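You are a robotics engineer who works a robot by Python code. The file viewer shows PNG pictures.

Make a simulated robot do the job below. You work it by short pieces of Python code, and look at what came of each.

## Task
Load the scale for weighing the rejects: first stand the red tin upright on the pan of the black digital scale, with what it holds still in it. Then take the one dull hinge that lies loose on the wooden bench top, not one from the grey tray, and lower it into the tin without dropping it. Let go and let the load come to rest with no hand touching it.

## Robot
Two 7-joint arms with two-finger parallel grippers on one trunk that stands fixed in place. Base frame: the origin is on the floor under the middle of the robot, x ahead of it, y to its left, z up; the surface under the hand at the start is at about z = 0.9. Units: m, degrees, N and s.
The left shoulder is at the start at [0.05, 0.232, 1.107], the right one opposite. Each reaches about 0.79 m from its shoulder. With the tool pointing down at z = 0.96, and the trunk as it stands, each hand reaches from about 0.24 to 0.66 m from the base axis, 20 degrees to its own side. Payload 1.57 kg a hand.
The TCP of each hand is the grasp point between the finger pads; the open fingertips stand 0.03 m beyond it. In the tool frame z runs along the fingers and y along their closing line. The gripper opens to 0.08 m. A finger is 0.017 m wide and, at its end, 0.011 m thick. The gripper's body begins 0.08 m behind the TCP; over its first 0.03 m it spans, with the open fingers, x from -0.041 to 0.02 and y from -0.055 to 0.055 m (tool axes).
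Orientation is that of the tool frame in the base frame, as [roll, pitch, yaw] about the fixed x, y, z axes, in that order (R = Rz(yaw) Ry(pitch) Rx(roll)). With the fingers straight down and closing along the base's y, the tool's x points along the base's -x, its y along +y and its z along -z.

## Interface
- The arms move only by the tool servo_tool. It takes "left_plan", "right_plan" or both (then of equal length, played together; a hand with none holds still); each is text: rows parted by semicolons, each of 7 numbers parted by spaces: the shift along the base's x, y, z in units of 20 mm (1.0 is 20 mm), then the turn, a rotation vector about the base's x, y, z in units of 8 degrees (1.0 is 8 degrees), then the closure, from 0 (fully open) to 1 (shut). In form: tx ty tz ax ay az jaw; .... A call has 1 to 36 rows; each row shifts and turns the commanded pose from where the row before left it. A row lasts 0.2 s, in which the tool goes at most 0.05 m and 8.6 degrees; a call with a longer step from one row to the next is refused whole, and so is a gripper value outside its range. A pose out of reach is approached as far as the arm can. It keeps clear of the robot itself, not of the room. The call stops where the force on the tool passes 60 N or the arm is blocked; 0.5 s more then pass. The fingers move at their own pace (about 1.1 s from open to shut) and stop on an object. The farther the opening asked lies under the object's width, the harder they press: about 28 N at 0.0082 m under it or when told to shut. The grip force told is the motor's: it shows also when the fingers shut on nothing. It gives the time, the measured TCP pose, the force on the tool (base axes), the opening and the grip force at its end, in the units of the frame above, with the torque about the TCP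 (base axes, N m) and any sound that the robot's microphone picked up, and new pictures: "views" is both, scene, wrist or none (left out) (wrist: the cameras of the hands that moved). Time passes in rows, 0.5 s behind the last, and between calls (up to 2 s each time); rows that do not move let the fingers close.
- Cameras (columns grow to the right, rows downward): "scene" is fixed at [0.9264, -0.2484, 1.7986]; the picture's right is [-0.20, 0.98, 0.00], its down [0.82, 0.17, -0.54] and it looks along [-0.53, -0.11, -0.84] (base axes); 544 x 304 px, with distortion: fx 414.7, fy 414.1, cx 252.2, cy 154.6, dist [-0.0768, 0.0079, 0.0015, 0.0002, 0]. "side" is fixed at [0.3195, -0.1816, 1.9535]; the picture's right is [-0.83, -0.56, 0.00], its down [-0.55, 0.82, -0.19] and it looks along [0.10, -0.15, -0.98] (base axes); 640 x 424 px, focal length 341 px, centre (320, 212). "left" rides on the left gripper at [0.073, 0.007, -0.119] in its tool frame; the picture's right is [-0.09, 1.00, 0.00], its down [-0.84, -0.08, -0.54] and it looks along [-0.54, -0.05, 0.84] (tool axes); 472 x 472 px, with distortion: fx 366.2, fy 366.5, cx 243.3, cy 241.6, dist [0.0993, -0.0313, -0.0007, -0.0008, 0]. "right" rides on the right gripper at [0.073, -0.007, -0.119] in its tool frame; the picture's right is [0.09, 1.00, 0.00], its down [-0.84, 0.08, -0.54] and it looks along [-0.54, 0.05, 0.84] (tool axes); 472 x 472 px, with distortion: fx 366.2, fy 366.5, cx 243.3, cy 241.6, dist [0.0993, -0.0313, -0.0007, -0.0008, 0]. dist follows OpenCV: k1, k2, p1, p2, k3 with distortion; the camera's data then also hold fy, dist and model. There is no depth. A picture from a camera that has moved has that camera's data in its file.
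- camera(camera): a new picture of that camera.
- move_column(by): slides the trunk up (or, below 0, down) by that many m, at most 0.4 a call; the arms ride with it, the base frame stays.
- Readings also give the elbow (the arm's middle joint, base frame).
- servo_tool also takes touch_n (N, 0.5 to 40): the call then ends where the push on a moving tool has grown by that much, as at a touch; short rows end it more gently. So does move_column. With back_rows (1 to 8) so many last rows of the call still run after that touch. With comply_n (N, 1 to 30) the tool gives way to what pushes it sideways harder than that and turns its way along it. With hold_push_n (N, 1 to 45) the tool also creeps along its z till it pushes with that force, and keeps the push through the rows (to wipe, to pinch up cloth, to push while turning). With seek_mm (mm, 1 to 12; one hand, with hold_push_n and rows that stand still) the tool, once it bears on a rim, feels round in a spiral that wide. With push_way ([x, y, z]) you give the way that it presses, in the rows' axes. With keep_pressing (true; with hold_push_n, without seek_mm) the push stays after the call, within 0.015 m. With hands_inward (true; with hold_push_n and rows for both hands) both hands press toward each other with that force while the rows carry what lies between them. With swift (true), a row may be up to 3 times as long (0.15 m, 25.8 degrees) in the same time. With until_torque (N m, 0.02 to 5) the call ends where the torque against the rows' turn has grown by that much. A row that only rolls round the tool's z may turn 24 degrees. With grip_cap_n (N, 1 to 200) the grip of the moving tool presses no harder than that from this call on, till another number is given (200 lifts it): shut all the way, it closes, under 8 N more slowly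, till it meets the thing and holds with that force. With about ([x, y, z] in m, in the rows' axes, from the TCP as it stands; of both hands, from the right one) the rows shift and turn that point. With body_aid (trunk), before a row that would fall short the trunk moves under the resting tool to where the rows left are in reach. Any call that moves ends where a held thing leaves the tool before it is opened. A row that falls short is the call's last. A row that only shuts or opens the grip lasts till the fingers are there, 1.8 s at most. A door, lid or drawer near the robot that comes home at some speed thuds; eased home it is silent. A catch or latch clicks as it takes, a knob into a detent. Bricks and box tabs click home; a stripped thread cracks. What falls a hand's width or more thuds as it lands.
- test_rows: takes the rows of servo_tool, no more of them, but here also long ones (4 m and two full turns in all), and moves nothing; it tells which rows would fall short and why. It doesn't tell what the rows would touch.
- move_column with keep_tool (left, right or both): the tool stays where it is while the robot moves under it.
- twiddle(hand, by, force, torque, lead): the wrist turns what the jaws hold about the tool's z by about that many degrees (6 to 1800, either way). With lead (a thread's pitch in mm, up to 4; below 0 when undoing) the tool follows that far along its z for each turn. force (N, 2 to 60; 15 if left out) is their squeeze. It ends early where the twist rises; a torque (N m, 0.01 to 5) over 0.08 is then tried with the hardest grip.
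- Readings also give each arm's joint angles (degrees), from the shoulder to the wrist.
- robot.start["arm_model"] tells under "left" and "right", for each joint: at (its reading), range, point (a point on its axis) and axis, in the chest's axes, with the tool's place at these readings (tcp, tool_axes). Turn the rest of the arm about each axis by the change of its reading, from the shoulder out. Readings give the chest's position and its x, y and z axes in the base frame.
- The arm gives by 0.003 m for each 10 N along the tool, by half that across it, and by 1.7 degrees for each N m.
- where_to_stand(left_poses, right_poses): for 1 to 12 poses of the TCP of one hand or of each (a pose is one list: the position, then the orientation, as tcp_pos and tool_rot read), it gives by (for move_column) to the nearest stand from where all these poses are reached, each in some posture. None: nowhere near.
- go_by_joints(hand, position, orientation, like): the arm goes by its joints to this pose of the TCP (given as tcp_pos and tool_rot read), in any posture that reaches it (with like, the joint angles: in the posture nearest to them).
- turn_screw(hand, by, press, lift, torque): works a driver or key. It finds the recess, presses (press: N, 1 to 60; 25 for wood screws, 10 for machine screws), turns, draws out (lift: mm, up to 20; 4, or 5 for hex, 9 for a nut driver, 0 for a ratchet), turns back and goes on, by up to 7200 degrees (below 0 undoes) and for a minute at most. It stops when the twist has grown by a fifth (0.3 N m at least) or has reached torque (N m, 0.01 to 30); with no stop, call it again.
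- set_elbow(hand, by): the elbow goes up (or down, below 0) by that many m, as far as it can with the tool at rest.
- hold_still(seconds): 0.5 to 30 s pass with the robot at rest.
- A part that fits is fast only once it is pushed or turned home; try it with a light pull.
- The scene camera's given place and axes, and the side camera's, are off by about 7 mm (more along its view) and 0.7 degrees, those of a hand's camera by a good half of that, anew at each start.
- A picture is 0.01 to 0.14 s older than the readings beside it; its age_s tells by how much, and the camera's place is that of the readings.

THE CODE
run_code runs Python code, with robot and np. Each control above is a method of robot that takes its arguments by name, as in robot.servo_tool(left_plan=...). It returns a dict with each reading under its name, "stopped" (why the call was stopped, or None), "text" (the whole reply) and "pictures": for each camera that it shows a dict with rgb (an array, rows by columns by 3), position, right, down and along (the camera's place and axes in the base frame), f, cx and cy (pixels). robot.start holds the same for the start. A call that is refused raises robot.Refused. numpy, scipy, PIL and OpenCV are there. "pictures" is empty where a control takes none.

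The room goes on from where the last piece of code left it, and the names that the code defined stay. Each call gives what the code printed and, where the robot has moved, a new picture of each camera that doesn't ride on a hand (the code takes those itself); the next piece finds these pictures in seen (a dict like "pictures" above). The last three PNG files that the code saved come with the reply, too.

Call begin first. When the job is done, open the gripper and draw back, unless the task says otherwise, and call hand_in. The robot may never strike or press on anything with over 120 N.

Request:
begin()

```text
The code runs in /workdir/runs/start0.
time: 0.0
left_tcp_pos: [0.3465, -0.0254, 1.249]
left_tool_rot: [-179.9, 0.1, -179.9]
left_contact_force: [-0.6, 0.2, 0.3]
left_wrist_torque: [0.01, 0.0, 0.0]
left_grip_width: 0.0799
left_gripper_force: 0.1
left_joint angles: [137.9, -1.1, -86.3, 57.3, -47.8, 115.2, -110.0]
left_elbow: [0.2459, 0.208, 1.3253]
right_tcp_pos: [0.3327, -0.3606, 1.2232]
right_tool_rot: [-180.0, 0.0, 179.9]
right_contact_force: [0.6, 0.3, -0.2]
right_wrist_torque: [0.0, -0.04, 0.01]
right_grip_width: 0.0802
right_gripper_force: 0.0
right_joint angles: [-5.2, 132.9, 33.9, 86.3, -45.0, 112.0, -159.1]
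right_elbow: [0.087, -0.4397, 1.3128]
trunk travel left (down, up): [-0.275, 0.168]
chest position: [0.0006, -0.0005, 1.1066]
chest axes: [[1.0, 0.0, 0.0], [0.0, 1.0, 0.0], [0.0, 0.0, 1.0]]
at 0 s; pictures: scene, side
```

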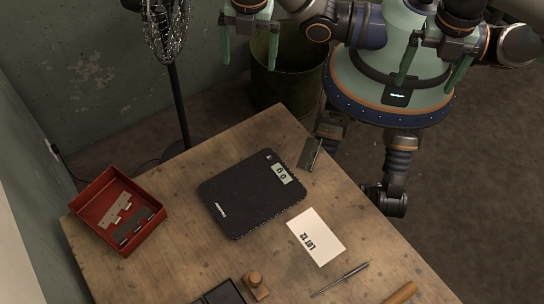

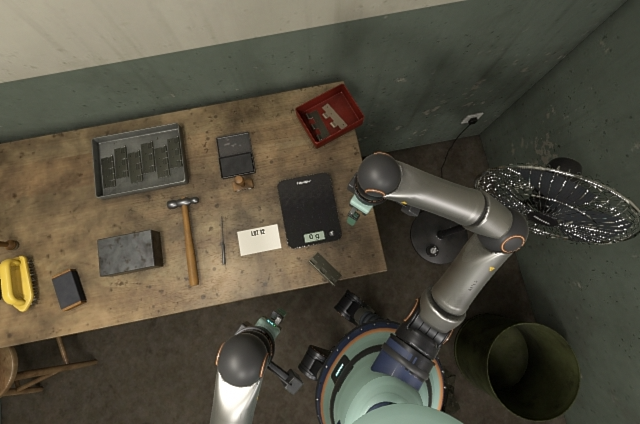

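```python
import cv2, json
from PIL import Image
print({k:(type(v)) for k,v in robot.start.items()})
print(robot.start['text'] if 'text' in robot.start else '')
print(robot.start['arm_model'])
P={}
for c in ['scene','side','left','right']:
    r=robot.camera(camera=c)
    P[c]=r['pictures'][c]
    print(c,{k:v for k,v in P[c].items() if k!='rgb'})
def save(img,name,s=1,crop=None):
    if crop: img=img[crop[1]:crop[3],crop[0]:crop[2]]
    img=cv2.resize(img,None,fx=s,fy=s,interpolation=cv2.INTER_CUBIC)
    Image.fromarray(img).save(name)
save(P['scene']['rgb'],'scene.png',3)
save(P['side']['rgb'],'side.png',4,(200,60,440,320))
save(np.hstack([P['left']['rgb'],P['right']['rgb']]),'wr.png',1.7)
```

```text
{'stopped': <class 'NoneType'>, 'text': <class 'str'>, 'time': <class 'float'>, 'left_tcp_pos': <class 'list'>, 'left_tool_rot': <class 'list'>, 'left_contact_force': <class 'list'>, 'left_wrist_torque': <class 'list'>, 'left_grip_width': <class 'float'>, 'left_gripper_force': <class 'float'>, 'left_joint angles': <class 'list'>, 'left_elbow': <class 'list'>, 'right_tcp_pos': <class 'list'>, 'right_tool_rot': <class 'list'>, 'right_contact_force': <class 'list'>, 'right_wrist_torque': <class 'list'>, 'right_grip_width': <class 'float'>, 'right_gripper_force': <class 'float'>, 'right_joint angles': <class 'list'>, 'right_elbow': <class 'list'>, 'trunk travel left (down, up)': <class 'list'>, 'chest position': <class 'list'>, 'chest axes': <class 'list'>, 'pictures': <class 'dict'>, 'arm_model': <class 'dict'>}
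time: 0.0
left_tcp_pos: [0.3465, -0.0254, 1.249]
left_tool_rot: [-179.9, 0.1, -179.9]
left_contact_force: [-0.6, 0.2, 0.3]
left_wrist_torque: [0.01, 0.0, 0.0]
left_grip_width: 0.0799
left_gripper_force: 0.1
left_joint angles: [137.9, -1.1, -86.3, 57.3, -47.8, 115.2, -110.0]
left_elbow: [0.2459, 0.208, 1.3253]
right_tcp_pos: [0.3327, -0.3606, 1.2232]
right_tool_rot: [-180.0, 0.0, 179.9]
right_contact_force: [0.6, 0.3, -0.2]
right_wrist_torque: [0.0, -0.04, 0.01]
right_grip_width: 0.0802
right_gripper_force: 0.0
right_joint angles: [-5.2, 132.9, 33.9, 86.3, -45.0, 112.0, -159.1]
right_elbow: [0.087, -0.4397, 1.3128]
trunk travel left (down, up): [-0.275, 0.168]
chest position: [0.0006, -0.0005, 1.1066]
chest axes: [[1.0, 0.0, 0.0], [0.0, 1.0, 0.0], [0.0, 0.0, 1.0]]
{'left': {'at': [137.9, -1.06, -86.27, 57.3, -47.75, 115.16, -110.05], 'range': [[-66.0, 170.0], [-23.0, 147.0], [-147.0, 147.0], [2.0, 144.0], [-164.0, 164.0], [-115.0, 115.0], [-172.0, 172.0]], 'point': [[0.05, 0.1677, 0.0], [0.05, 0.2321, 0.0], [0.1092, 0.2305, 0.0655], [0.2462, 0.2067, 0.2191], [0.2865, 0.1397, 0.2701], [0.3468, -0.0249, 0.3527], [0.3468, -0.025, 0.2977]], 'axis': [[0.0, -1.0, 0.0], [-0.742, 0.0, 0.6704], [-0.6703, 0.0184, -0.7419], [0.7396, -0.065, -0.6699], [-0.3112, 0.8495, -0.426], [0.939, 0.3439, -0.0002], [-0.0001, 0.001, 1.0]], 'slides': [False, False, False, False, False, False, False], 'tcp': [0.3468, -0.0251, 0.1427], 'tool_axes': [[-1.0, -0.0012, -0.0001], [-0.0012, 1.0, -0.001], [0.0001, -0.001, -1.0]]}, 'right': {'at': [-5.19, 132.93, 33.9, 86.26, -45.0, 112.02, -159.1], 'range': [[-66.0, 170.0], [-23.0, 147.0], [-147.0, 147.0], [2.0, 144.0], [-164.0, 164.0], [-115.0, 115.0], [-172.0, 172.0]], 'point': [[0.05, -0.1677, 0.0], [0.05, -0.2321, 0.0], [0.0554, -0.2968, 0.0599], [0.0854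, -0.4401, 0.2064], [0.1645, -0.425, 0.2537], [0.3323, -0.3608, 0.3264], [0.3323, -0.3608, 0.2714]], 'axis': [[0.0, -1.0, 0.0], [-0.9959, 0.0, 0.0905], [0.0616, -0.7322, 0.6783], [-0.5005, 0.5653, 0.6557], [0.8657, 0.3313, 0.3752], [-0.3576, 0.9339, 0.0004], [0.0002, 0.0005, -1.0]], 'slides': [False, False, False, False, False, False, False], 'tcp': [0.3323, -0.3607, 0.1164], 'tool_axes': [[-1.0, -0.0008, -0.0002], [-0.0008, 1.0, 0.0005], [0.0002, 0.0005, -1.0]]}}
scene {'position': array([ 0.9264, -0.2484,  1.7986]), 'right': array([-0.1983,  0.9801,  0.    ]), 'down': array([ 0.8224,  0.1664, -0.5441]), 'along': array([-0.5333, -0.1079, -0.839 ]), 'f': 414.7, 'cx': 252.2, 'cy': 154.6, 'fy': 414.1, 'dist': array([-0.0768,  0.0079,  0.0015,  0.0002,  0.    ]), 'model': 'radial', 'age_s': 0.021}
side {'position': array([ 0.3195, -0.1816,  1.9535]), 'right': array([-0.8311, -0.5562,  0.    ]), 'down': array([-0.5465,  0.8166, -0.1857]), 'along': array([ 0.1033, -0.1543, -0.9826]), 'f': 341.1, 'cx': 320.0, 'cy': 212.0, 'age_s': 0.022}
left {'position': array([ 0.2726, -0.019 ,  1.3687]), 'right': array([ 0.0911,  0.9959, -0.0023]), 'down': array([ 0.8371, -0.0754,  0.5419]), 'along': array([ 0.5394, -0.0512, -0.8405]), 'f': 366.2, 'cx': 243.3, 'cy': 241.6, 'fy': 366.5, 'dist': array([ 0.0993, -0.0313, -0.0007, -0.0008,  0.    ]), 'model': 'radial', 'age_s': 0.049}
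right {'position': array([ 0.259 , -0.3673,  1.3433]), 'right': array([-9.230e-02,  9.958e-01, -4.000e-04]), 'down': array([0.8363, 0.0778, 0.5426]), 'along': array([ 0.5403,  0.0497, -0.84  ]), 'f': 366.2, 'cx': 243.3, 'cy': 241.6, 'fy': 366.5, 'dist': array([ 0.0993, -0.0313, -0.0007, -0.0008,  0.    ]), 'model': 'radial', 'age_s': 0.03}
at 0 s; pictures: scene.png, side.png, wr.png
```

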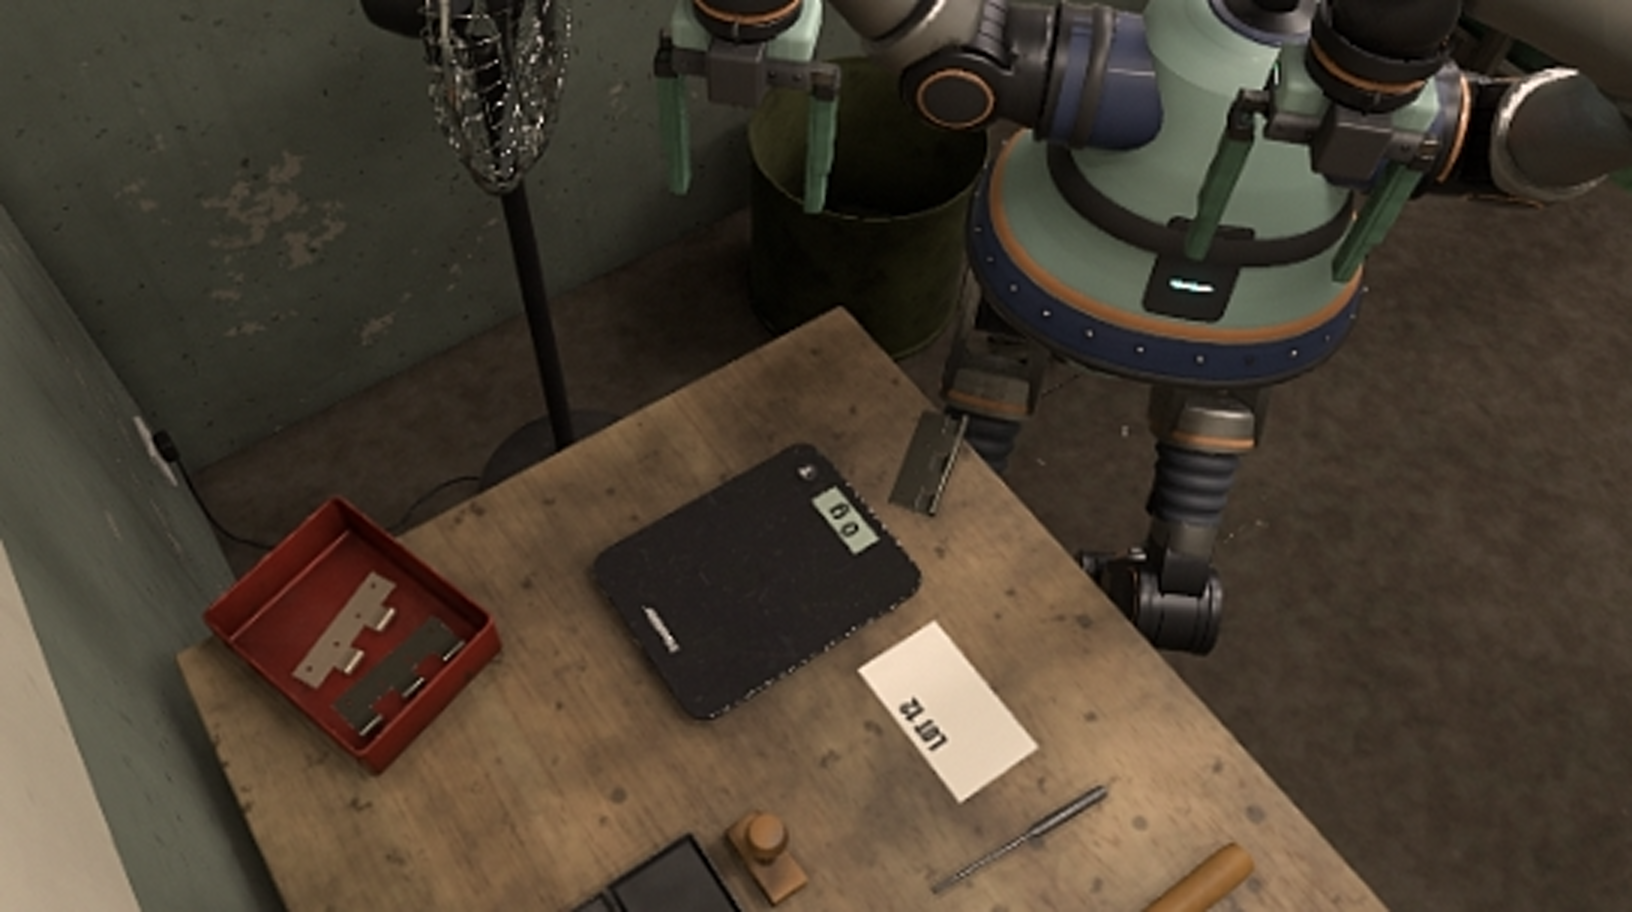

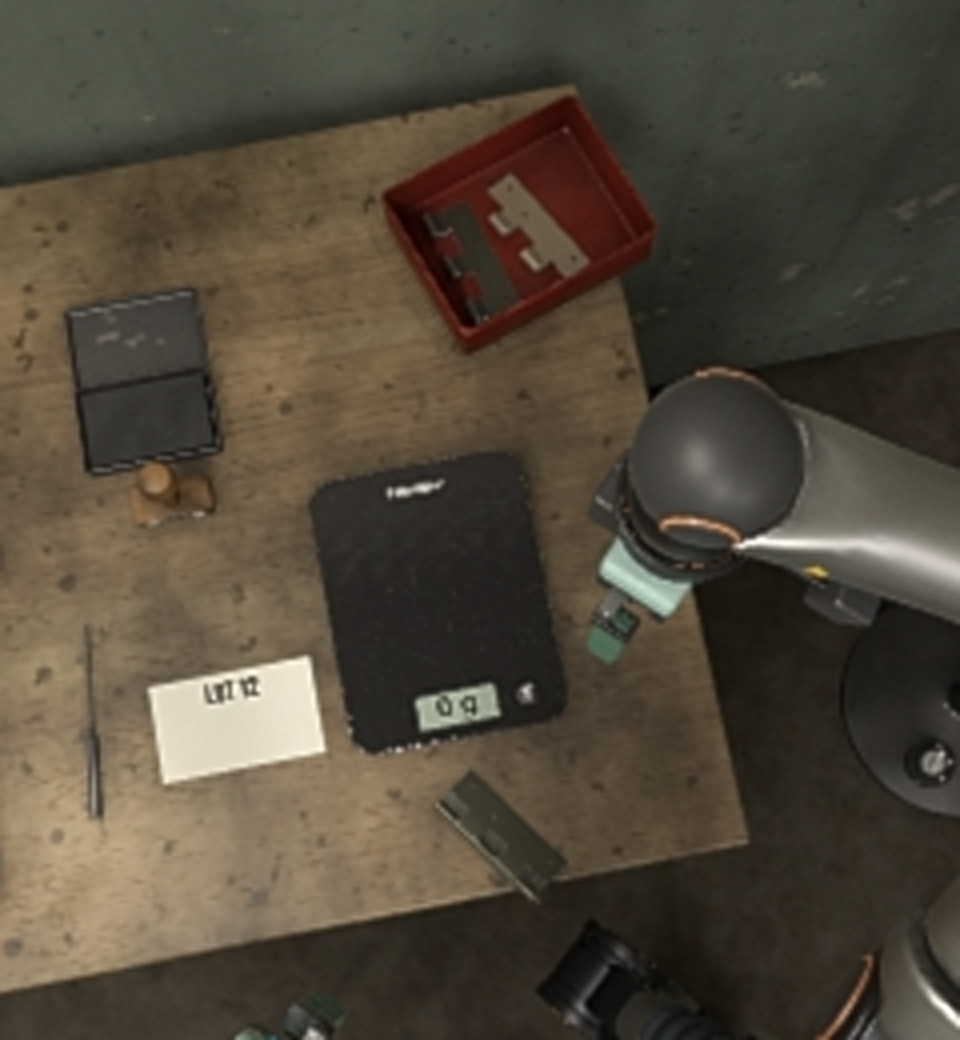

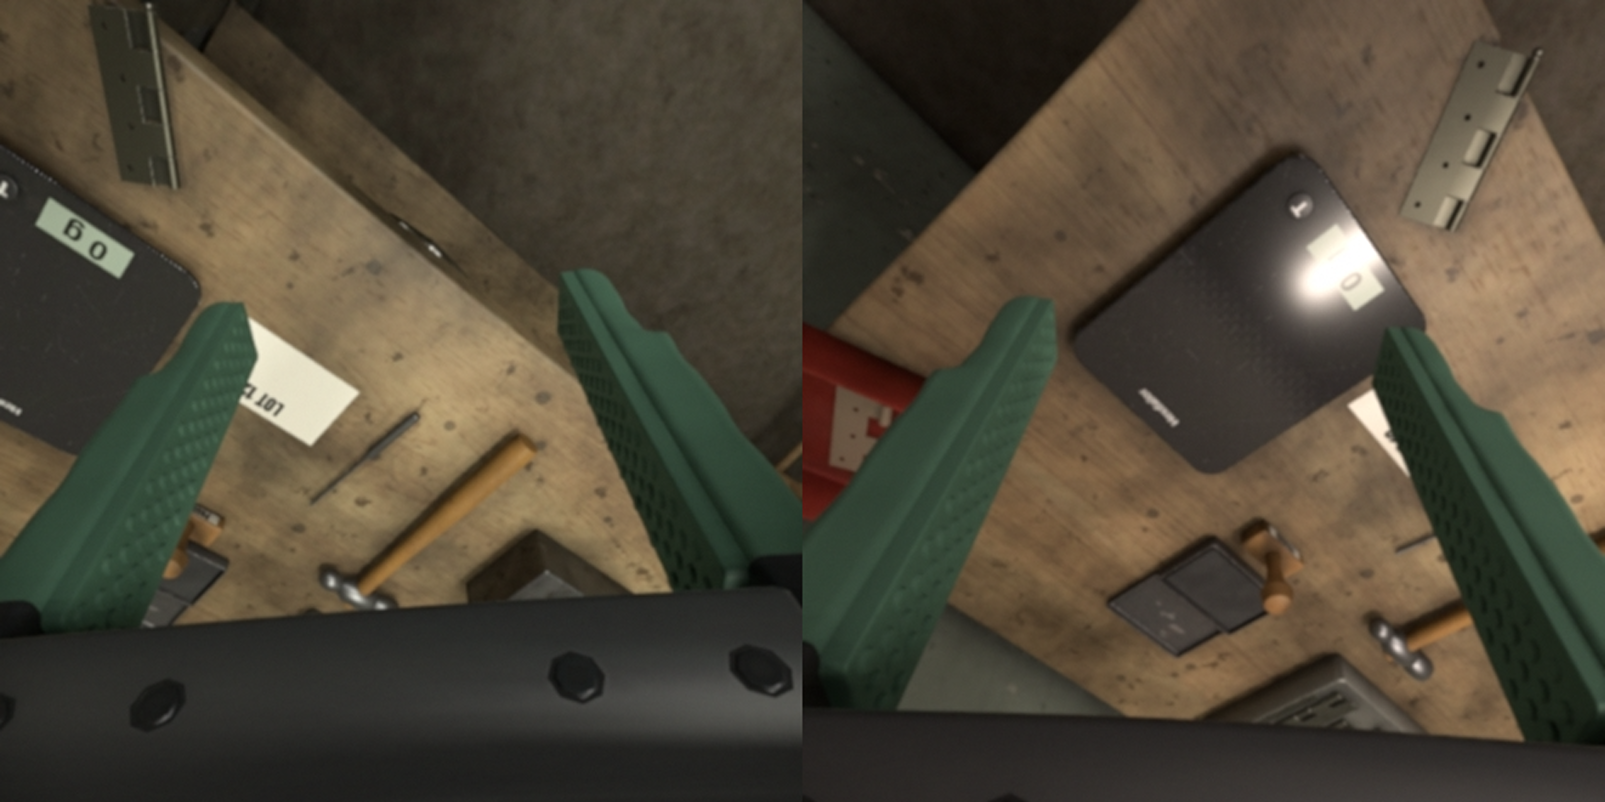

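```python
from scipy.spatial.transform import Rotation as Rot
np.set_printoptions(precision=4,suppress=True,linewidth=150)
def Kd(p):
    K=np.array([[p['f'],0,p['cx']],[0,p.get('fy',p['f']),p['cy']],[0,0,1.]])
    return K,np.array(p.get('dist',np.zeros(5)),float)
def ray(p,u,v):
    K,d=Kd(p)
    x,y=cv2.undistortPoints(np.array([[[u,v]]],float),K,d)[0,0]
    r=x*np.array(p['right'])+y*np.array(p['down'])+np.array(p['along'])
    return np.array(p['position'],float),r/np.linalg.norm(r)
def onz(p,u,v,z):
    o,r=ray(p,u,v); return o+r*(z-o[2])/r[2]
def proj(p,X):
    K,d=Kd(p); X=np.atleast_2d(X)-np.array(p['position'])
    Xc=X@np.array([p['right'],p['down'],p['along']]).T
    return cv2.projectPoints(Xc.reshape(-1,1,3).astype(float),np.zeros(3),np.zeros(3),K,d)[0].reshape(-1,2)
def tri(obs):
    A=np.zeros((3,3));b=np.zeros(3);rs=[]
    for p,u,v in obs:
        o,r=ray(p,u,v);M=np.eye(3)-np.outer(r,r);A+=M;b+=M@o;rs.append((o,M))
    X=np.linalg.solve(A,b)
    return X,[round(float(np.linalg.norm(M@(X-o))),4) for o,M in rs]
def un(x,s,o=0): return (x+0.5)/s-0.5+o
sc=lambda u,v:(P['scene'],un(u,3),un(v,3))
sd=lambda u,v:(P['side'],un(u,4,200),un(v,4,60))
lf=lambda u,v:(P['left'],un(u,1.7),un(v,1.7))
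rt=lambda u,v:(P['right'],un(u,1.7,-472),un(v,1.7))
print('tin rim')
for a,b in [((337,498),(657,225)),((206,617),(574,96)),((363,759),(385,197)),((494,620),(466,342))]:
    print(tri([sc(*a),sd(*b)]))
print('card')
print(tri([sc(935,621),sd(325,750)]))
print(tri([sc(859,669),sd(310,657),rt(1348,404)]))
print(tri([sc(961,801),sd(149,688),lf(312,446)]))
print(tri([sc(1038,747),sd(165,783),lf(360,394)]))
print('hinge')
print(tri([sc(889,502),sd(471,771),lf(121,181),rt(1402,214)]))
print(tri([sc(934,516),sd(436,805),lf(177,189),rt(1453,230)]))
print(tri([sc(924,411),sd(567,865),lf(90,5),rt(1476,40)]))
print(tri([sc(967,416),sd(540,899),lf(149,5),rt(1540,50)]))
print('scale')
print(tri([sc(807,472),sd(526,692),lf(4,188),rt(1299,205)]))
print(tri([sc(660,630),sd(415,489),rt(1159,407)]))
print('table corner',tri([sc(839,306),sd(748,843)]),tri([sc(178,657),sd(573,85)]))
```

```text
tin rim
(array([ 0.4832, -0.6815,  0.944 ]), [0.0046, 0.0046])
(array([ 0.6021, -0.7448,  0.9363]), [0.0059, 0.0059])
(array([ 0.6821, -0.5867,  0.929 ]), [0.0046, 0.0046])
(array([ 0.5572, -0.5222,  0.9329]), [0.0079, 0.0079])
card
(array([ 0.4698, -0.1919,  0.8933]), [0.0035, 0.0035])
(array([ 0.5233, -0.2412,  0.904 ]), [0.0086, 0.0035, 0.0078])
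(array([ 0.6126, -0.1525,  0.8868]), [0.0051, 0.0019, 0.0037])
(array([ 0.5587, -0.0992,  0.8868]), [0.005, 0.0013, 0.004])
hinge
(array([ 0.367 , -0.2376,  0.9012]), [0.0105, 0.0004, 0.0049, 0.0093])
(array([ 0.3745, -0.2001,  0.9035]), [0.0092, 0.001, 0.0051, 0.0087])
(array([ 0.2668, -0.2199,  0.9001]), [0.011, 0.0008, 0.0045, 0.0082])
(array([ 0.2694, -0.184 ,  0.9067]), [0.0092, 0.0027, 0.0058, 0.0083])
scale
(array([ 0.3634, -0.3102,  0.9162]), [0.0095, 0.0011, 0.0049, 0.0082])
(array([ 0.5299, -0.3964,  0.9191]), [0.0094, 0.0049, 0.008])
table corner (array([ 0.1593, -0.3178,  0.8916]), [0.0072, 0.0072]) (array([ 0.622 , -0.7798,  0.8881]), [0.0063, 0.0063])
at 0 s; pictures: none, as the robot has not moved
```

```python
print('fan bottom',tri([(P['scene'],166,63),(P['side'],520,200)]))
for z in (1.1,1.2,1.3,1.4): print(z,onz(P['side'],477,185,z),onz(P['side'],560,203,z), onz(P['scene'],166,63,z), onz(P['scene'],166,10,z))
print('fan base',onz(P['side'],440,232,0.03),onz(P['scene'],186,160,0.03))
S={}
def upd(r):
    for k,v in r.items():
        if k not in('pictures',): S[k]=v
    return r
r=upd(robot.camera(camera='right')); print(r.keys())
if 'right_tcp_pos' not in S: upd(robot.start)
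def pose(h='right'):
    return np.array(S[h+'_tcp_pos']),Rot.from_euler('xyz',S[h+'_tool_rot'],degrees=True)
def ori(yaw,lean=0):
    # yaw: heading of tool +x (camera side); lean>0: fingers swing toward that heading
    return Rot.from_euler('z',yaw,degrees=True)*Rot.from_euler('y',-lean,degrees=True)*Rot.from_euler('x',180,degrees=True)
def rows(p0,R0,p1,R1,jaw,sp=0.03,sa=7,n=None,ease=False):
    d=np.array(p1)-p0; rv=np.degrees((R1*R0.inv()).as_rotvec())
    if n is None: n=max(1,int(np.ceil(max(np.linalg.norm(d)/sp,np.linalg.norm(rv)/sa)*(1.5 if ease else 1))))
    t=np.linspace(0,1,n+1)
    if ease: t=3*t**2-2*t**3
    return [list(d*w/0.02)+list(rv*w/8)+[jaw] for w in np.diff(t)]
def txt(rs): return '; '.join(' '.join('%.4f'%x for x in r) for r in rs)
def show(r,h='right'):
    print('t',r.get('time'),'stop',r.get('stopped'),'pos',r[h+'_tcp_pos'],'rot',r[h+'_tool_rot'],'F',r[h+'_contact_force'],'T',r[h+'_wrist_torque'],'w',r[h+'_grip_width'],'gf',r[h+'_gripper_force'],'\n  q',r[h+'_joint angles'],'elb',r[h+'_elbow'],'chest',r['chest position'])
    ex=[l for l in r['text'].split('\n') if not l.startswith(('left_','right_','time','trunk travel','chest'))]
    if ex: print('  ',ex)
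p0,R0=pose()
print(ori(180).as_matrix(),ori(-27,30).as_matrix())
for R1 in (ori(153,-30),):
    print(robot.test_rows(right_plan=txt(rows(p0,R0,[0.62,-0.555,0.94],R1,0)))['text'])
R1=ori(90,0);p1=np.array([0.40,-0.42,1.15])
R2=ori(-27,30);p2=np.array([0.53,-0.55,1.10])
rs=rows(p0,R0,p1,R1,0)+rows(p1,R1,p2,R2,0)
print(len(rs));print(robot.test_rows(right_plan=txt(rs))['text'])
rs+=rows(p2,R2,[0.62,-0.555,0.94],R2,0,n=3)
print(robot.test_rows(right_plan=txt(rs[:36]))['text'],len(rs))
print(robot.test_rows(right_plan=txt(rows(p0,R0,[0.52,-0.60,0.94],ori(63,0),0)))['text'])
```

```text
fan bottom (array([-0.1598, -0.8319,  0.6566]), [0.0233, 0.0233])
1.1 [ 0.1114 -0.6004  1.1   ] [-0.0882 -0.6767  1.1   ] [ 0.2691 -0.5895  1.1   ] [ 0.0799 -0.6522  1.1   ]
1.2 [ 0.1358 -0.5513  1.2   ] [-0.0404 -0.6187  1.2   ] [ 0.3632 -0.5407  1.2   ] [ 0.2011 -0.5944  1.2   ]
1.3 [ 0.1602 -0.5023  1.3   ] [ 0.0073 -0.5607  1.3   ] [ 0.4572 -0.4918  1.3   ] [ 0.3223 -0.5366  1.3   ]
1.4 [ 0.1846 -0.4532  1.4   ] [ 0.0551 -0.5027  1.4   ] [ 0.5513 -0.443   1.4   ] [ 0.4434 -0.4788  1.4   ]
fan base [-0.1086 -0.7665  0.03  ] [-0.0997 -0.7971  0.03  ]
dict_keys(['stopped', 'text', 'taken', 'pictures'])
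[[-1.  0.  0.]
 [ 0.  1.  0.]
 [ 0.  0. -1.]] [[ 0.7716 -0.454   0.4455]
 [-0.3932 -0.891  -0.227 ]
 [ 0.5     0.     -0.866 ]]
every row is in reach
31
every row is in reach
every row is in reach 34
right hand would fall short: row 16, 17 (row 16: joint 1 at its end (1 is at the shoulder); short by 0.009 m and 3.0 degrees; no clear posture reaches the last pose from here; it does with the tool turned by [-14.0, -27.0, 0.0] degrees about the base axes; with body_aid the robot looks for a place from which the rows are in reach)
at 0 s; pictures: scene, side
```

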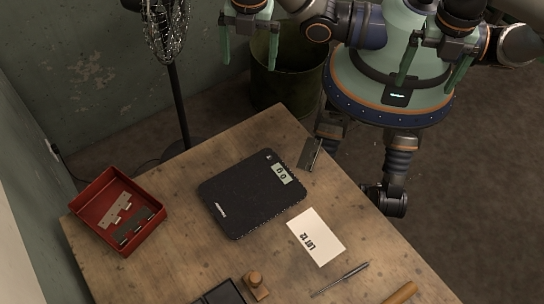

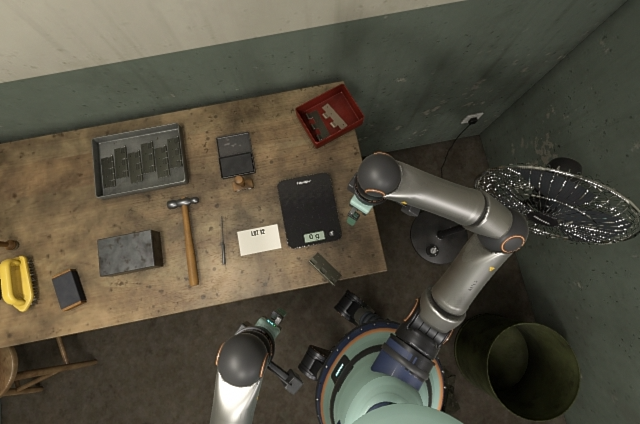

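```python
def go(p1,R1,jaw,h='right',sp=0.03,sa=7,ease=False,n=None,views='none',still=0,**kw):
    p0,R0=pose(h)
    if R1 is None: R1=R0
    rs=rows(p0,R0,p1,R1,jaw,sp,sa,n,ease)+[[0]*6+[jaw]]*still
    r=upd(robot.servo_tool(**{h+'_plan':txt(rs)},views=views,**kw)); show(r,h); return r
V={}
def snap(name,c='right',s=2):
    p=robot.camera(camera=c)['pictures'][c]; V[name]=p; save(p['rgb'],name+'.png',s); return p
go([0.40,-0.42,1.15],ori(90,0),0)
snap('a1')
go([0.53,-0.55,1.10],ori(-27,30),0)
snap('a2')
```

```text
t 3.1 stop None pos [0.3999, -0.42, 1.1496] rot [-179.9, -0.1, 89.9] F [0.4, -0.2, -0.2] T [0.0, -0.06, -0.01] w 0.0802 gf 0.0 
  q [-12.6, 138.1, 14.9, 79.4, -43.4, 95.2, -86.2] elb [0.1184, -0.4257, 1.321] chest [0.0005, -0.0005, 1.1067]
   ["right joints allow a turn about the tool's z of: [260.0, -90.0]"]
t 7.2 stop None pos [0.5292, -0.5491, 1.0996] rot [180.0, -29.9, -27.1] F [-0.6, -0.9, -0.2] T [-0.01, 0.01, 0.03] w 0.0802 gf 0.0 
  q [-25.0, 135.9, 6.0, 68.3, -52.0, 56.4, 19.4] elb [0.1592, -0.4346, 1.2902] chest [0.0006, -0.0006, 1.1066]
   ["right joints allow a turn about the tool's z of: [160.0, -190.0]"]
at 7 s; pictures: scene, side, a1.png, a2.png
```

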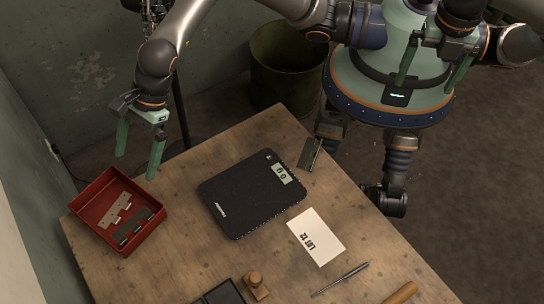

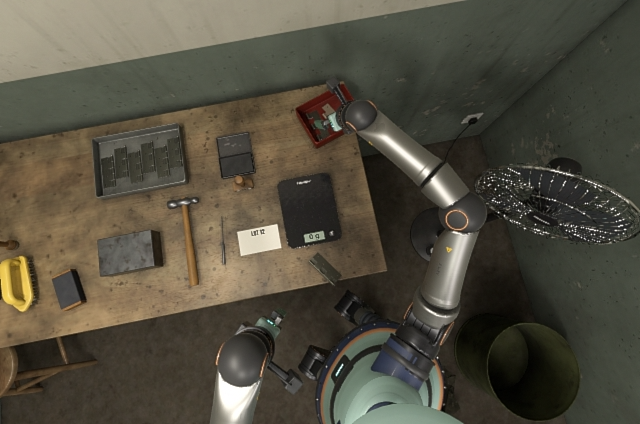

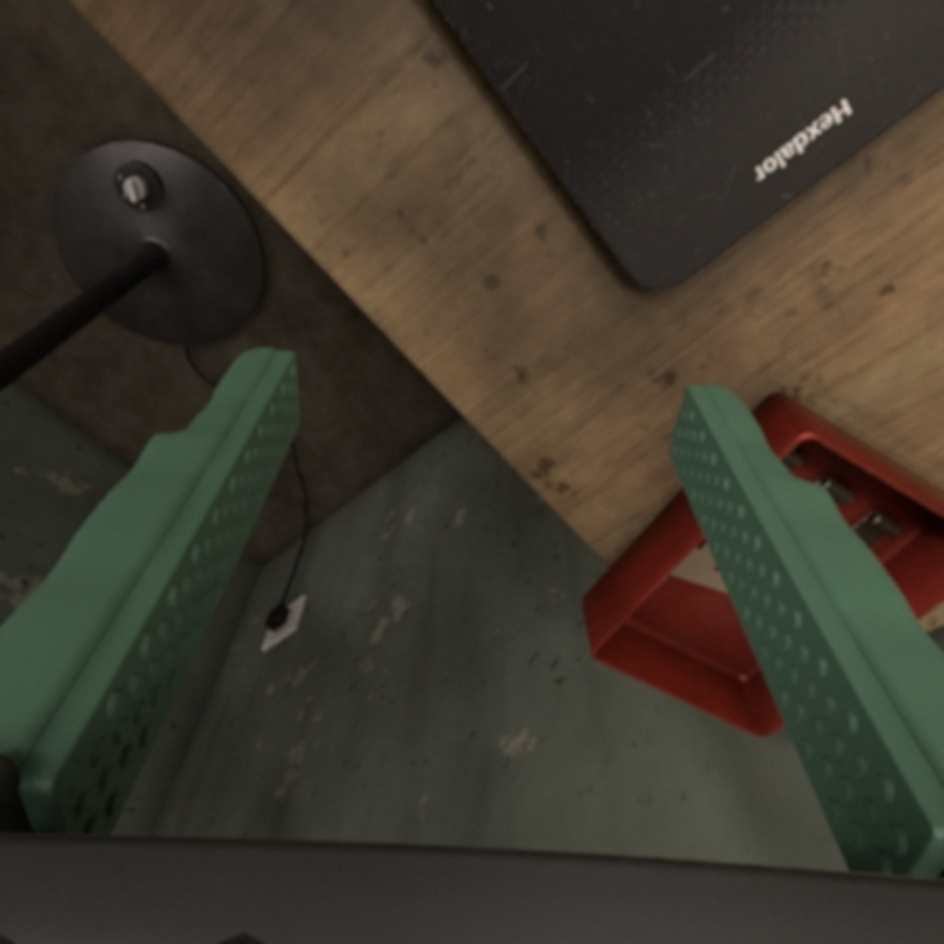

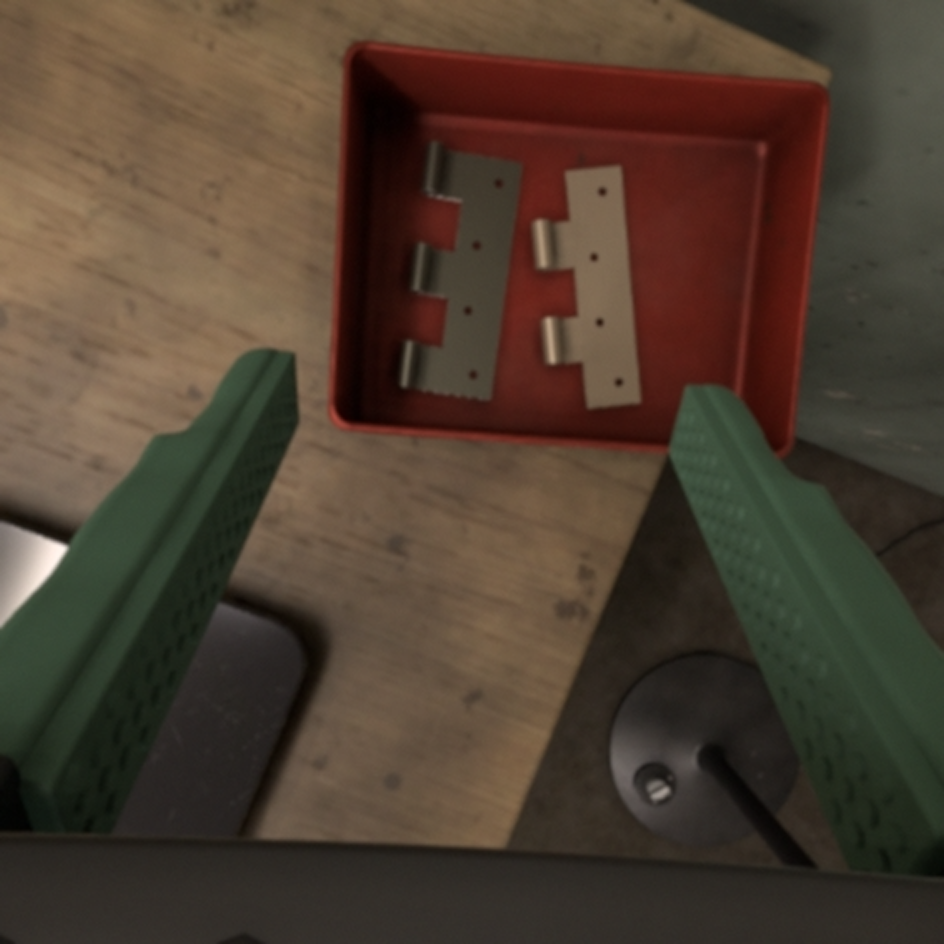

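```python
POSE={'a1':(np.array([0.3999,-0.42,1.1496]),Rot.from_euler('xyz',[-179.9,-0.1,89.9],degrees=True)),'a2':pose()}
def snap(name,c='right',s=2):
    p=robot.camera(camera=c)['pictures'][c]; V[name]=p; POSE[name]=pose(c) if c in('left','right') else None; save(p['rgb'],name+'.png',s); return p
go([0.50,-0.61,1.09],ori(-27,30),0)
snap('a3')
go([0.585,-0.53,1.08],ori(-27,30),0)
snap('a4')
go([0.44,-0.31,1.13],ori(-27,25),0)
snap('a5')
```

```text
t 8.2 stop None pos [0.5006, -0.6097, 1.0896] rot [-180.0, -30.0, -26.9] F [0.3, -0.5, 0.5] T [0.0, 0.01, -0.04] w 0.0802 gf 0.1 
  q [-22.3, 129.0, 3.5, 64.0, -53.1, 57.8, 10.5] elb [0.1381, -0.4569, 1.2732] chest [0.0007, -0.0004, 1.1066]
   ["right joints allow a turn about the tool's z of: [180.0, -190.0]"]
t 9.4 stop None pos [0.5842, -0.5293, 1.0791] rot [179.9, -30.0, -26.9] F [0.3, 0.6, -0.2] T [0.01, -0.03, 0.03] w 0.0802 gf 0.0 
  q [-40.5, 139.4, 17.4, 56.1, -51.9, 57.5, 20.0] elb [0.2104, -0.4166, 1.2638] chest [0.0005, -0.0004, 1.1066]
   ["right joints allow a turn about the tool's z of: [160.0, -190.0]"]
t 11.6 stop None pos [0.4428, -0.3119, 1.1342] rot [179.6, -25.0, -26.9] F [-0.2, -0.2, -1.2] T [-0.02, -0.03, 0.02] w 0.0802 gf 0.1 
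  q [-15.7, 136.4, 35.7, 105.1, -67.0, 78.2, 65.5] elb [0.1234, -0.4267, 1.3149] chest [0.0007, -0.0007, 1.1066]
   ["right joints allow a turn about the tool's z of: [110.0, -240.0]"]
at 12 s; pictures: scene, side, a3.png, a4.png, a5.png
```

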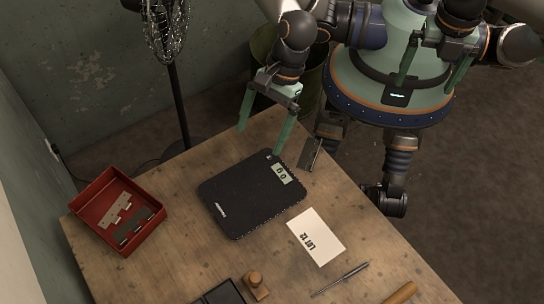

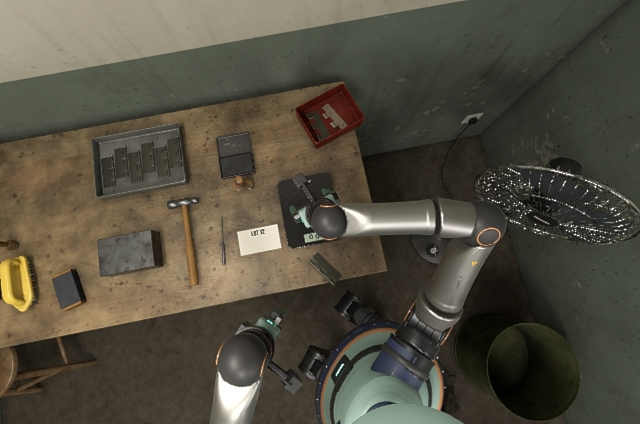

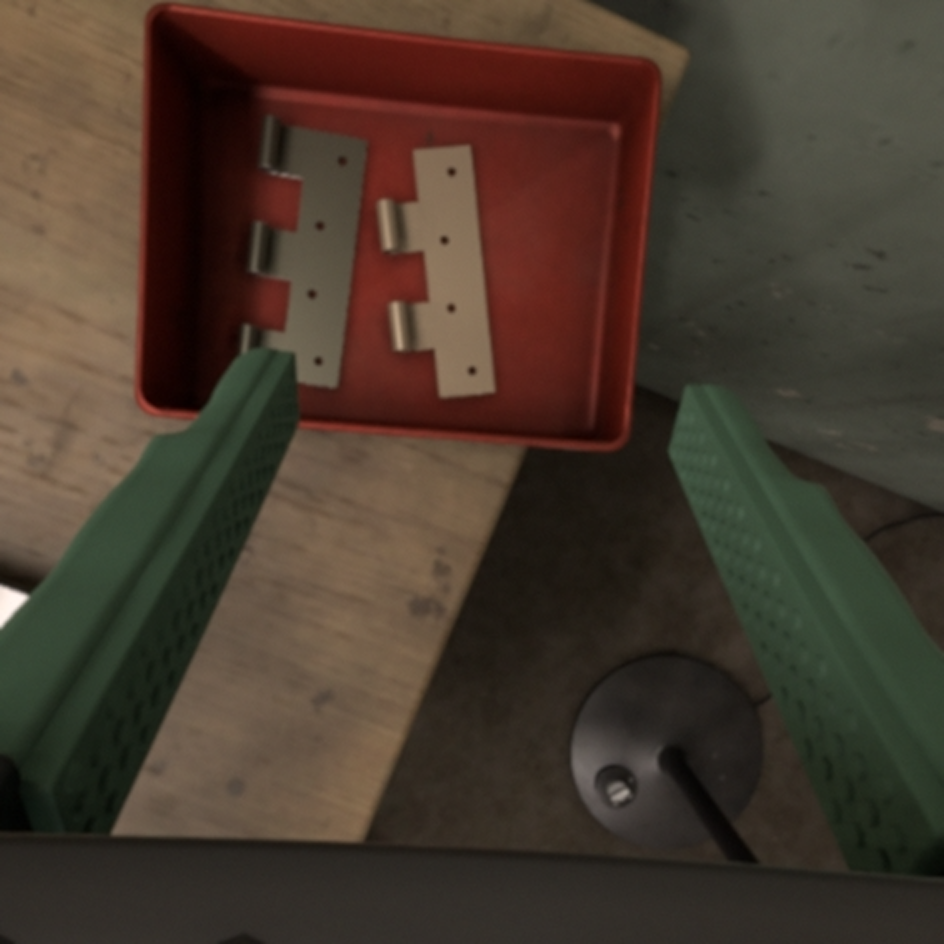

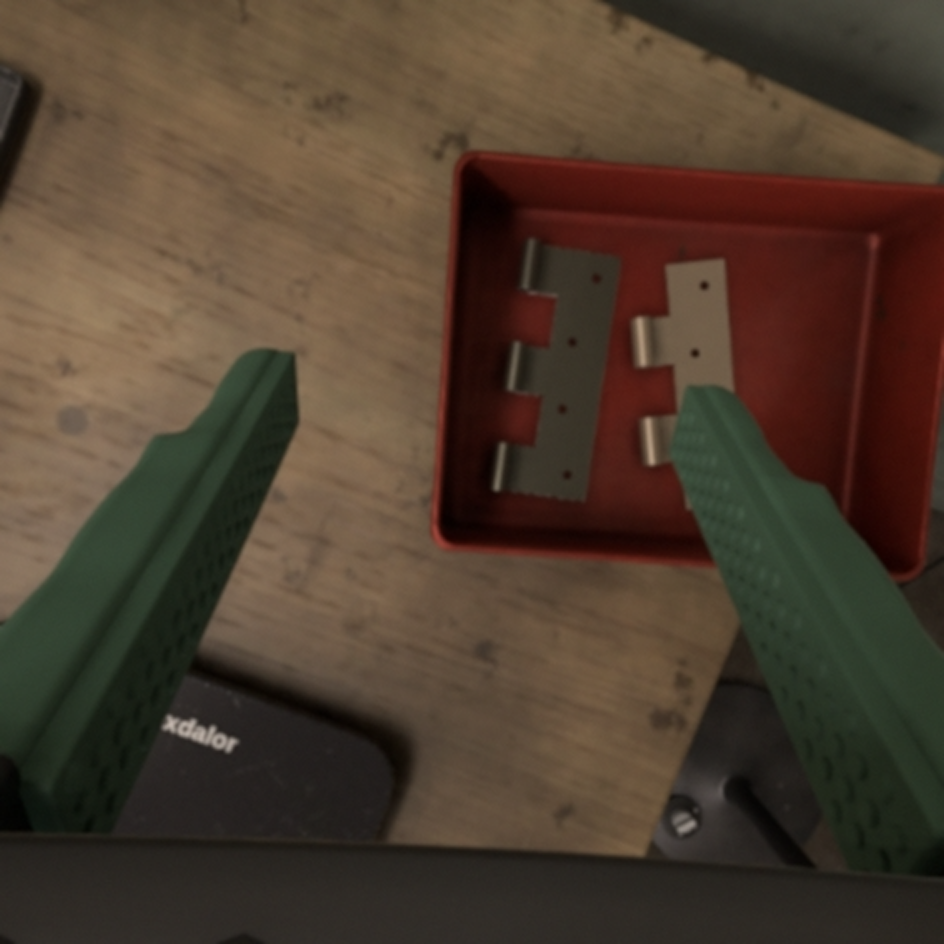

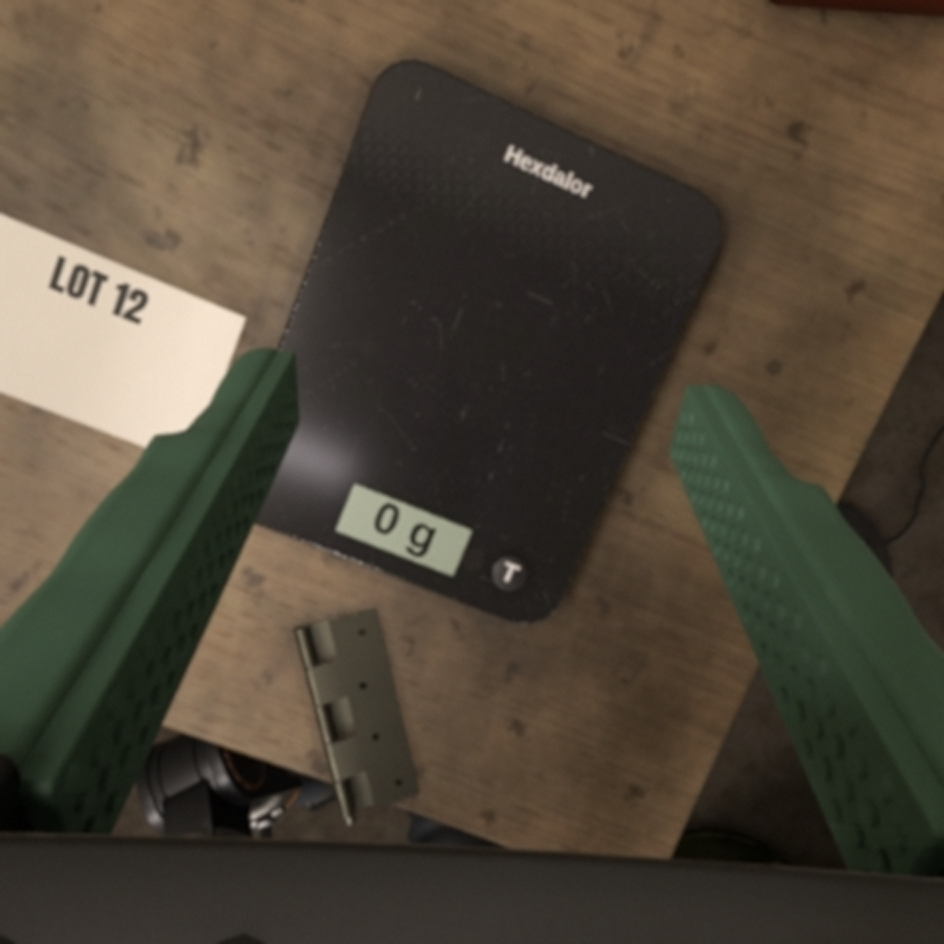

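```python
from scipy.optimize import least_squares
V['a0']=P['right']; POSE['a0']=(np.array(robot.start['right_tcp_pos']),Rot.from_euler('xyz',robot.start['right_tool_rot'],degrees=True))
def corr(p,x):
    M=np.array([p['right'],p['down'],p['along']]).T
    U,_,Vt=np.linalg.svd(M);M=U@Vt
    q=dict(p); q['position']=np.array(p['position'])+M@x[:3]
    M2=M@Rot.from_rotvec(x[3:6]).as_matrix()
    q['right'],q['down'],q['along']=M2.T
    return q
def ortho(p,z,x0=0.15,x1=0.75,y0=-0.82,y1=-0.1,res=0.0008):
    xs=np.arange(x1,x0,-res);ys=np.arange(y1,y0,-res)
    X,Y=np.meshgrid(xs,ys,indexing='ij')
    W=np.stack([X.ravel(),Y.ravel(),np.full(X.size,z)],1)
    Xc=(W-np.array(p['position']))@np.array([p['right'],p['down'],p['along']]).T
    K,d=Kd(p);a=Xc[:,0]/Xc[:,2];b=Xc[:,1]/Xc[:,2];r2=a*a+b*b
    k=1+d[0]*r2+d[1]*r2*r2
    u=K[0,0]*(a*k+2*d[2]*a*b+d[3]*(r2+2*a*a))+K[0,2];v=K[1,1]*(b*k+d[2]*(r2+2*b*b)+2*d[3]*a*b)+K[1,2]
    bad=(Xc[:,2]<=0)|(r2>1.2);u[bad]=-10;v[bad]=-10
    u=u.reshape(X.shape).astype(np.float32);v=v.reshape(X.shape).astype(np.float32)
    return cv2.remap(p['rgb'],u,v,cv2.INTER_CUBIC),u,v,xs,ys
names=['a0','a1','a2','a3','a4','a5']
O={n:ortho(V[n],0.895) for n in names}
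def wood(im):
    f=cv2.GaussianBlur(im,(0,0),3).astype(float)+1
    m=(f[...,0]>60)&(f[...,0]/f[...,1]>1.08)&(f[...,0]/f[...,1]<1.5)&(f[...,0]<200)
    return cv2.erode(m.astype(np.uint8),np.ones((45,45),np.uint8))
def hp(im):
    g=cv2.cvtColor(im,cv2.COLOR_RGB2GRAY).astype(np.float32)+5
    return cv2.GaussianBlur(g,(0,0),1.2)/cv2.GaussianBlur(g,(0,0),8)
G={n:hp(O[n][0]) for n in names};Mk={n:wood(O[n][0]) for n in names}
pairs=[]
for i,a in enumerate(names):
    for b in names[i+1:]:
        m=Mk[a]&Mk[b]
        if m.sum()<50: continue
        c=cv2.goodFeaturesToTrack(G[a],40,0.05,18,mask=m,blockSize=9)
        if c is None: continue
        k=0
        for (cx,cy) in c.reshape(-1,2).astype(int):
            h=16;s=14
            if min(cx,cy)<h+s or cy+h+s+1>G[a].shape[0] or cx+h+s+1>G[a].shape[1]: continue
            R=cv2.matchTemplate(G[b][cy-h-s:cy+h+s+1,cx-h-s:cx+h+s+1],G[a][cy-h:cy+h+1,cx-h:cx+h+1],cv2.TM_CCOEFF_NORMED)
            _,mx,_,(u,v)=cv2.minMaxLoc(R)
            if mx<0.75 or u in(0,2*s) or v in (0,2*s): continue
            du=0.5*(R[v,u-1]-R[v,u+1])/(R[v,u-1]-2*R[v,u]+R[v,u+1]);dv=0.5*(R[v-1,u]-R[v+1,u])/(R[v-1,u]-2*R[v,u]+R[v+1,u])
            pb=(float(cx+u-s+du),float(cy+v-s+dv))
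            pairs.append((a,O[a][1][cy,cx],O[a][2][cy,cx],b,cv2.getRectSubPix(O[b][1],(1,1),pb)[0,0],cv2.getRectSubPix(O[b][2],(1,1),pb)[0,0]));k+=1
        print(a,b,k,end='; ')
def res(x):
    C={n:corr(V[n],x) for n in names}
    o=[]
    for a,u,v,b,u2,v2 in pairs: o+=list((onz(C[a],u,v,x[6])-onz(C[b],u2,v2,x[6]))[:2]/0.001)
    return np.r_[o,x[:3]/0.003,x[3:6]/0.005]
x0=np.r_[np.zeros(6),0.895]
so=least_squares(res,x0,loss='soft_l1',x_scale=0.003)
XR=so.x;print('\n',XR,np.degrees(XR[3:6]),np.std(res(x0)),np.std(res(XR)))
print(np.sqrt(np.diag(np.linalg.inv(so.jac.T@so.jac))))
C=lambda n:corr(V[n],XR)
w=lambda n,u,v:(C(n),un(u,2),un(v,2))
print('light hole',tri([w('a2',602,191),w('a3',451,171),w('a4',704,286)]))
print('dark hole',tri([w('a2',473,375),w('a3',318,361),w('a4',567,475)]))
print('rimC',tri([w('a2',352,47),w('a3',154,10),w('a4',463,158)]))
print('rimD',tri([w('a2',336,423),w('a3',144,407),w('a4',439,542)]))
print('rimA',tri([w('a2',787,450),w('a3',622,443),w('a4',915,573),w('a1',594,654)]))
print('rimB',tri([w('a2',824,90),w('a3',655,65),w('a1',771,733)]))
print('floorB',tri([w('a2',763,148),w('a3',615,130),w('a4',875,240),w('a1',745,678)]))
r0=lambda u,v:(C('a0'),un(u,1.7,-472),un(v,1.7))
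print('T',tri([r0(1299,205),w('a5',509,573)]))
for a,b in zip([(1480,64),(1467,117),(1445,164),(1417,204)],[(398,782),(376,737),(362,686),(362,632)]): print('hinge hole',tri([r0(*a),w('a5',*b)]))
print('logo',tri([w('a1',757,175),w('a4',238,743),w('a5',592,189)]))
```

```text
a0 a1 30; a0 a2 27; a0 a3 8; a0 a4 20; a0 a5 37; a1 a2 20; a1 a3 15; a1 a4 23; a1 a5 24; a2 a3 20; a2 a4 33; a2 a5 21; a3 a4 19; a3 a5 15; a4 a5 17; 
 [-0.0023 -0.0008  0.008   0.0026  0.0059  0.0031  0.8996] [0.1484 0.338  0.1765] 5.037871655705693 0.8082386453780811
[0.0004 0.0004 0.0005 0.0008 0.001  0.0004 0.0006]
light hole (array([ 0.6125, -0.6466,  0.911 ]), [0.0008, 0.0001, 0.0009])
dark hole (array([ 0.5623, -0.5661,  0.91  ]), [0.0008, 0.0002, 0.001])
rimC (array([ 0.6807, -0.5675,  0.9524]), [0.0006, 0.0003, 0.0008])
rimD (array([ 0.5619, -0.5089,  0.9522]), [0.0009, 0.0002, 0.0008])
rimA (array([ 0.4859, -0.6632,  0.9504]), [0.0003, 0.0005, 0.0012, 0.0011])
rimB (array([ 0.6063, -0.7215,  0.9498]), [0.002, 0.0009, 0.0028])
floorB (array([ 0.6031, -0.7163,  0.9099]), [0.0008, 0.0006, 0.0018, 0.0013])
T (array([ 0.3662, -0.3022,  0.9179]), [0.0005, 0.0005])
hinge hole (array([ 0.2823, -0.2069,  0.902 ]), [0.0002, 0.0002])
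hinge hole (array([ 0.3099, -0.2063,  0.9041]), [0.0001, 0.0001])
hinge hole (array([ 0.3373, -0.2106,  0.9031]), [0.0003, 0.0003])
hinge hole (array([ 0.3631, -0.2215,  0.9028]), [0.0001, 0.0001])
logo (array([ 0.5161, -0.4031,  0.9163]), [0.0013, 0.0012, 0.0003])
at 12 s; pictures: none, as the robot has not moved
```

```python
def orth2(p,z,c,ang,half,res=0.0003,grid=0.01,name=None,gain=1.0):
    # picture up = heading ang; picture right = heading ang-90
    e1=np.array([np.cos(np.radians(ang)),np.sin(np.radians(ang)),0]);e2=np.array([e1[1],-e1[0],0])
    n=int(round(2*half/res));t=(np.arange(n)-n/2)*res
    A,B=np.meshgrid(-t,t,indexing='ij')
    W=np.array([c[0],c[1],z])+A.reshape(-1,1)*e1+B.reshape(-1,1)*e2
    Xc=(W-np.array(p['position']))@np.array([p['right'],p['down'],p['along']]).T
    K,d=Kd(p);a=Xc[:,0]/Xc[:,2];b=Xc[:,1]/Xc[:,2];r2=a*a+b*b
    k=1+d[0]*r2+d[1]*r2*r2
    u=K[0,0]*(a*k+2*d[2]*a*b+d[3]*(r2+2*a*a))+K[0,2];v=K[1,1]*(b*k+d[2]*(r2+2*b*b)+2*d[3]*a*b)+K[1,2]
    im=cv2.remap(p['rgb'],u.reshape(n,n).astype(np.float32),v.reshape(n,n).astype(np.float32),cv2.INTER_CUBIC)
    im=np.clip(im*gain,0,255).astype(np.uint8)
    ov=im.copy()
    m=int(half/grid)
    for i in range(-m,m+1):
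        q=int(round(n/2+i*grid/res));col=(0,255,255) if i==0 else (255,255,255)
        cv2.line(ov,(q,0),(q,n),col,1);cv2.line(ov,(0,q),(n,q),col,1)
    im=cv2.addWeighted(ov,0.25,im,0.75,0)
    for i in range(-m,m+1,2):
        q=int(round(n/2+i*grid/res))
        cv2.putText(im,str(int(round(i*grid*1000))),(q-10,12),0,0.4,(255,255,0),1);cv2.putText(im,str(int(round(-i*grid*1000))),(0,q+4),0,0.4,(255,255,0),1)
    if name: Image.fromarray(im).save(name)
    return im
tc=(0.5837,-0.6153)
Image.fromarray(np.hstack([orth2(C(n),0.951,tc,-26.3,0.11,gain=1.5) for n in('a2','a3')])).save('t.png')
Image.fromarray(np.hstack([orth2(C(n),0.917,(0.455,-0.33),-46,0.13,res=0.00033,gain=1.5) for n in('a5','a0')])).save('s.png')
```

```text
at 12 s; pictures: t.png, s.png
```

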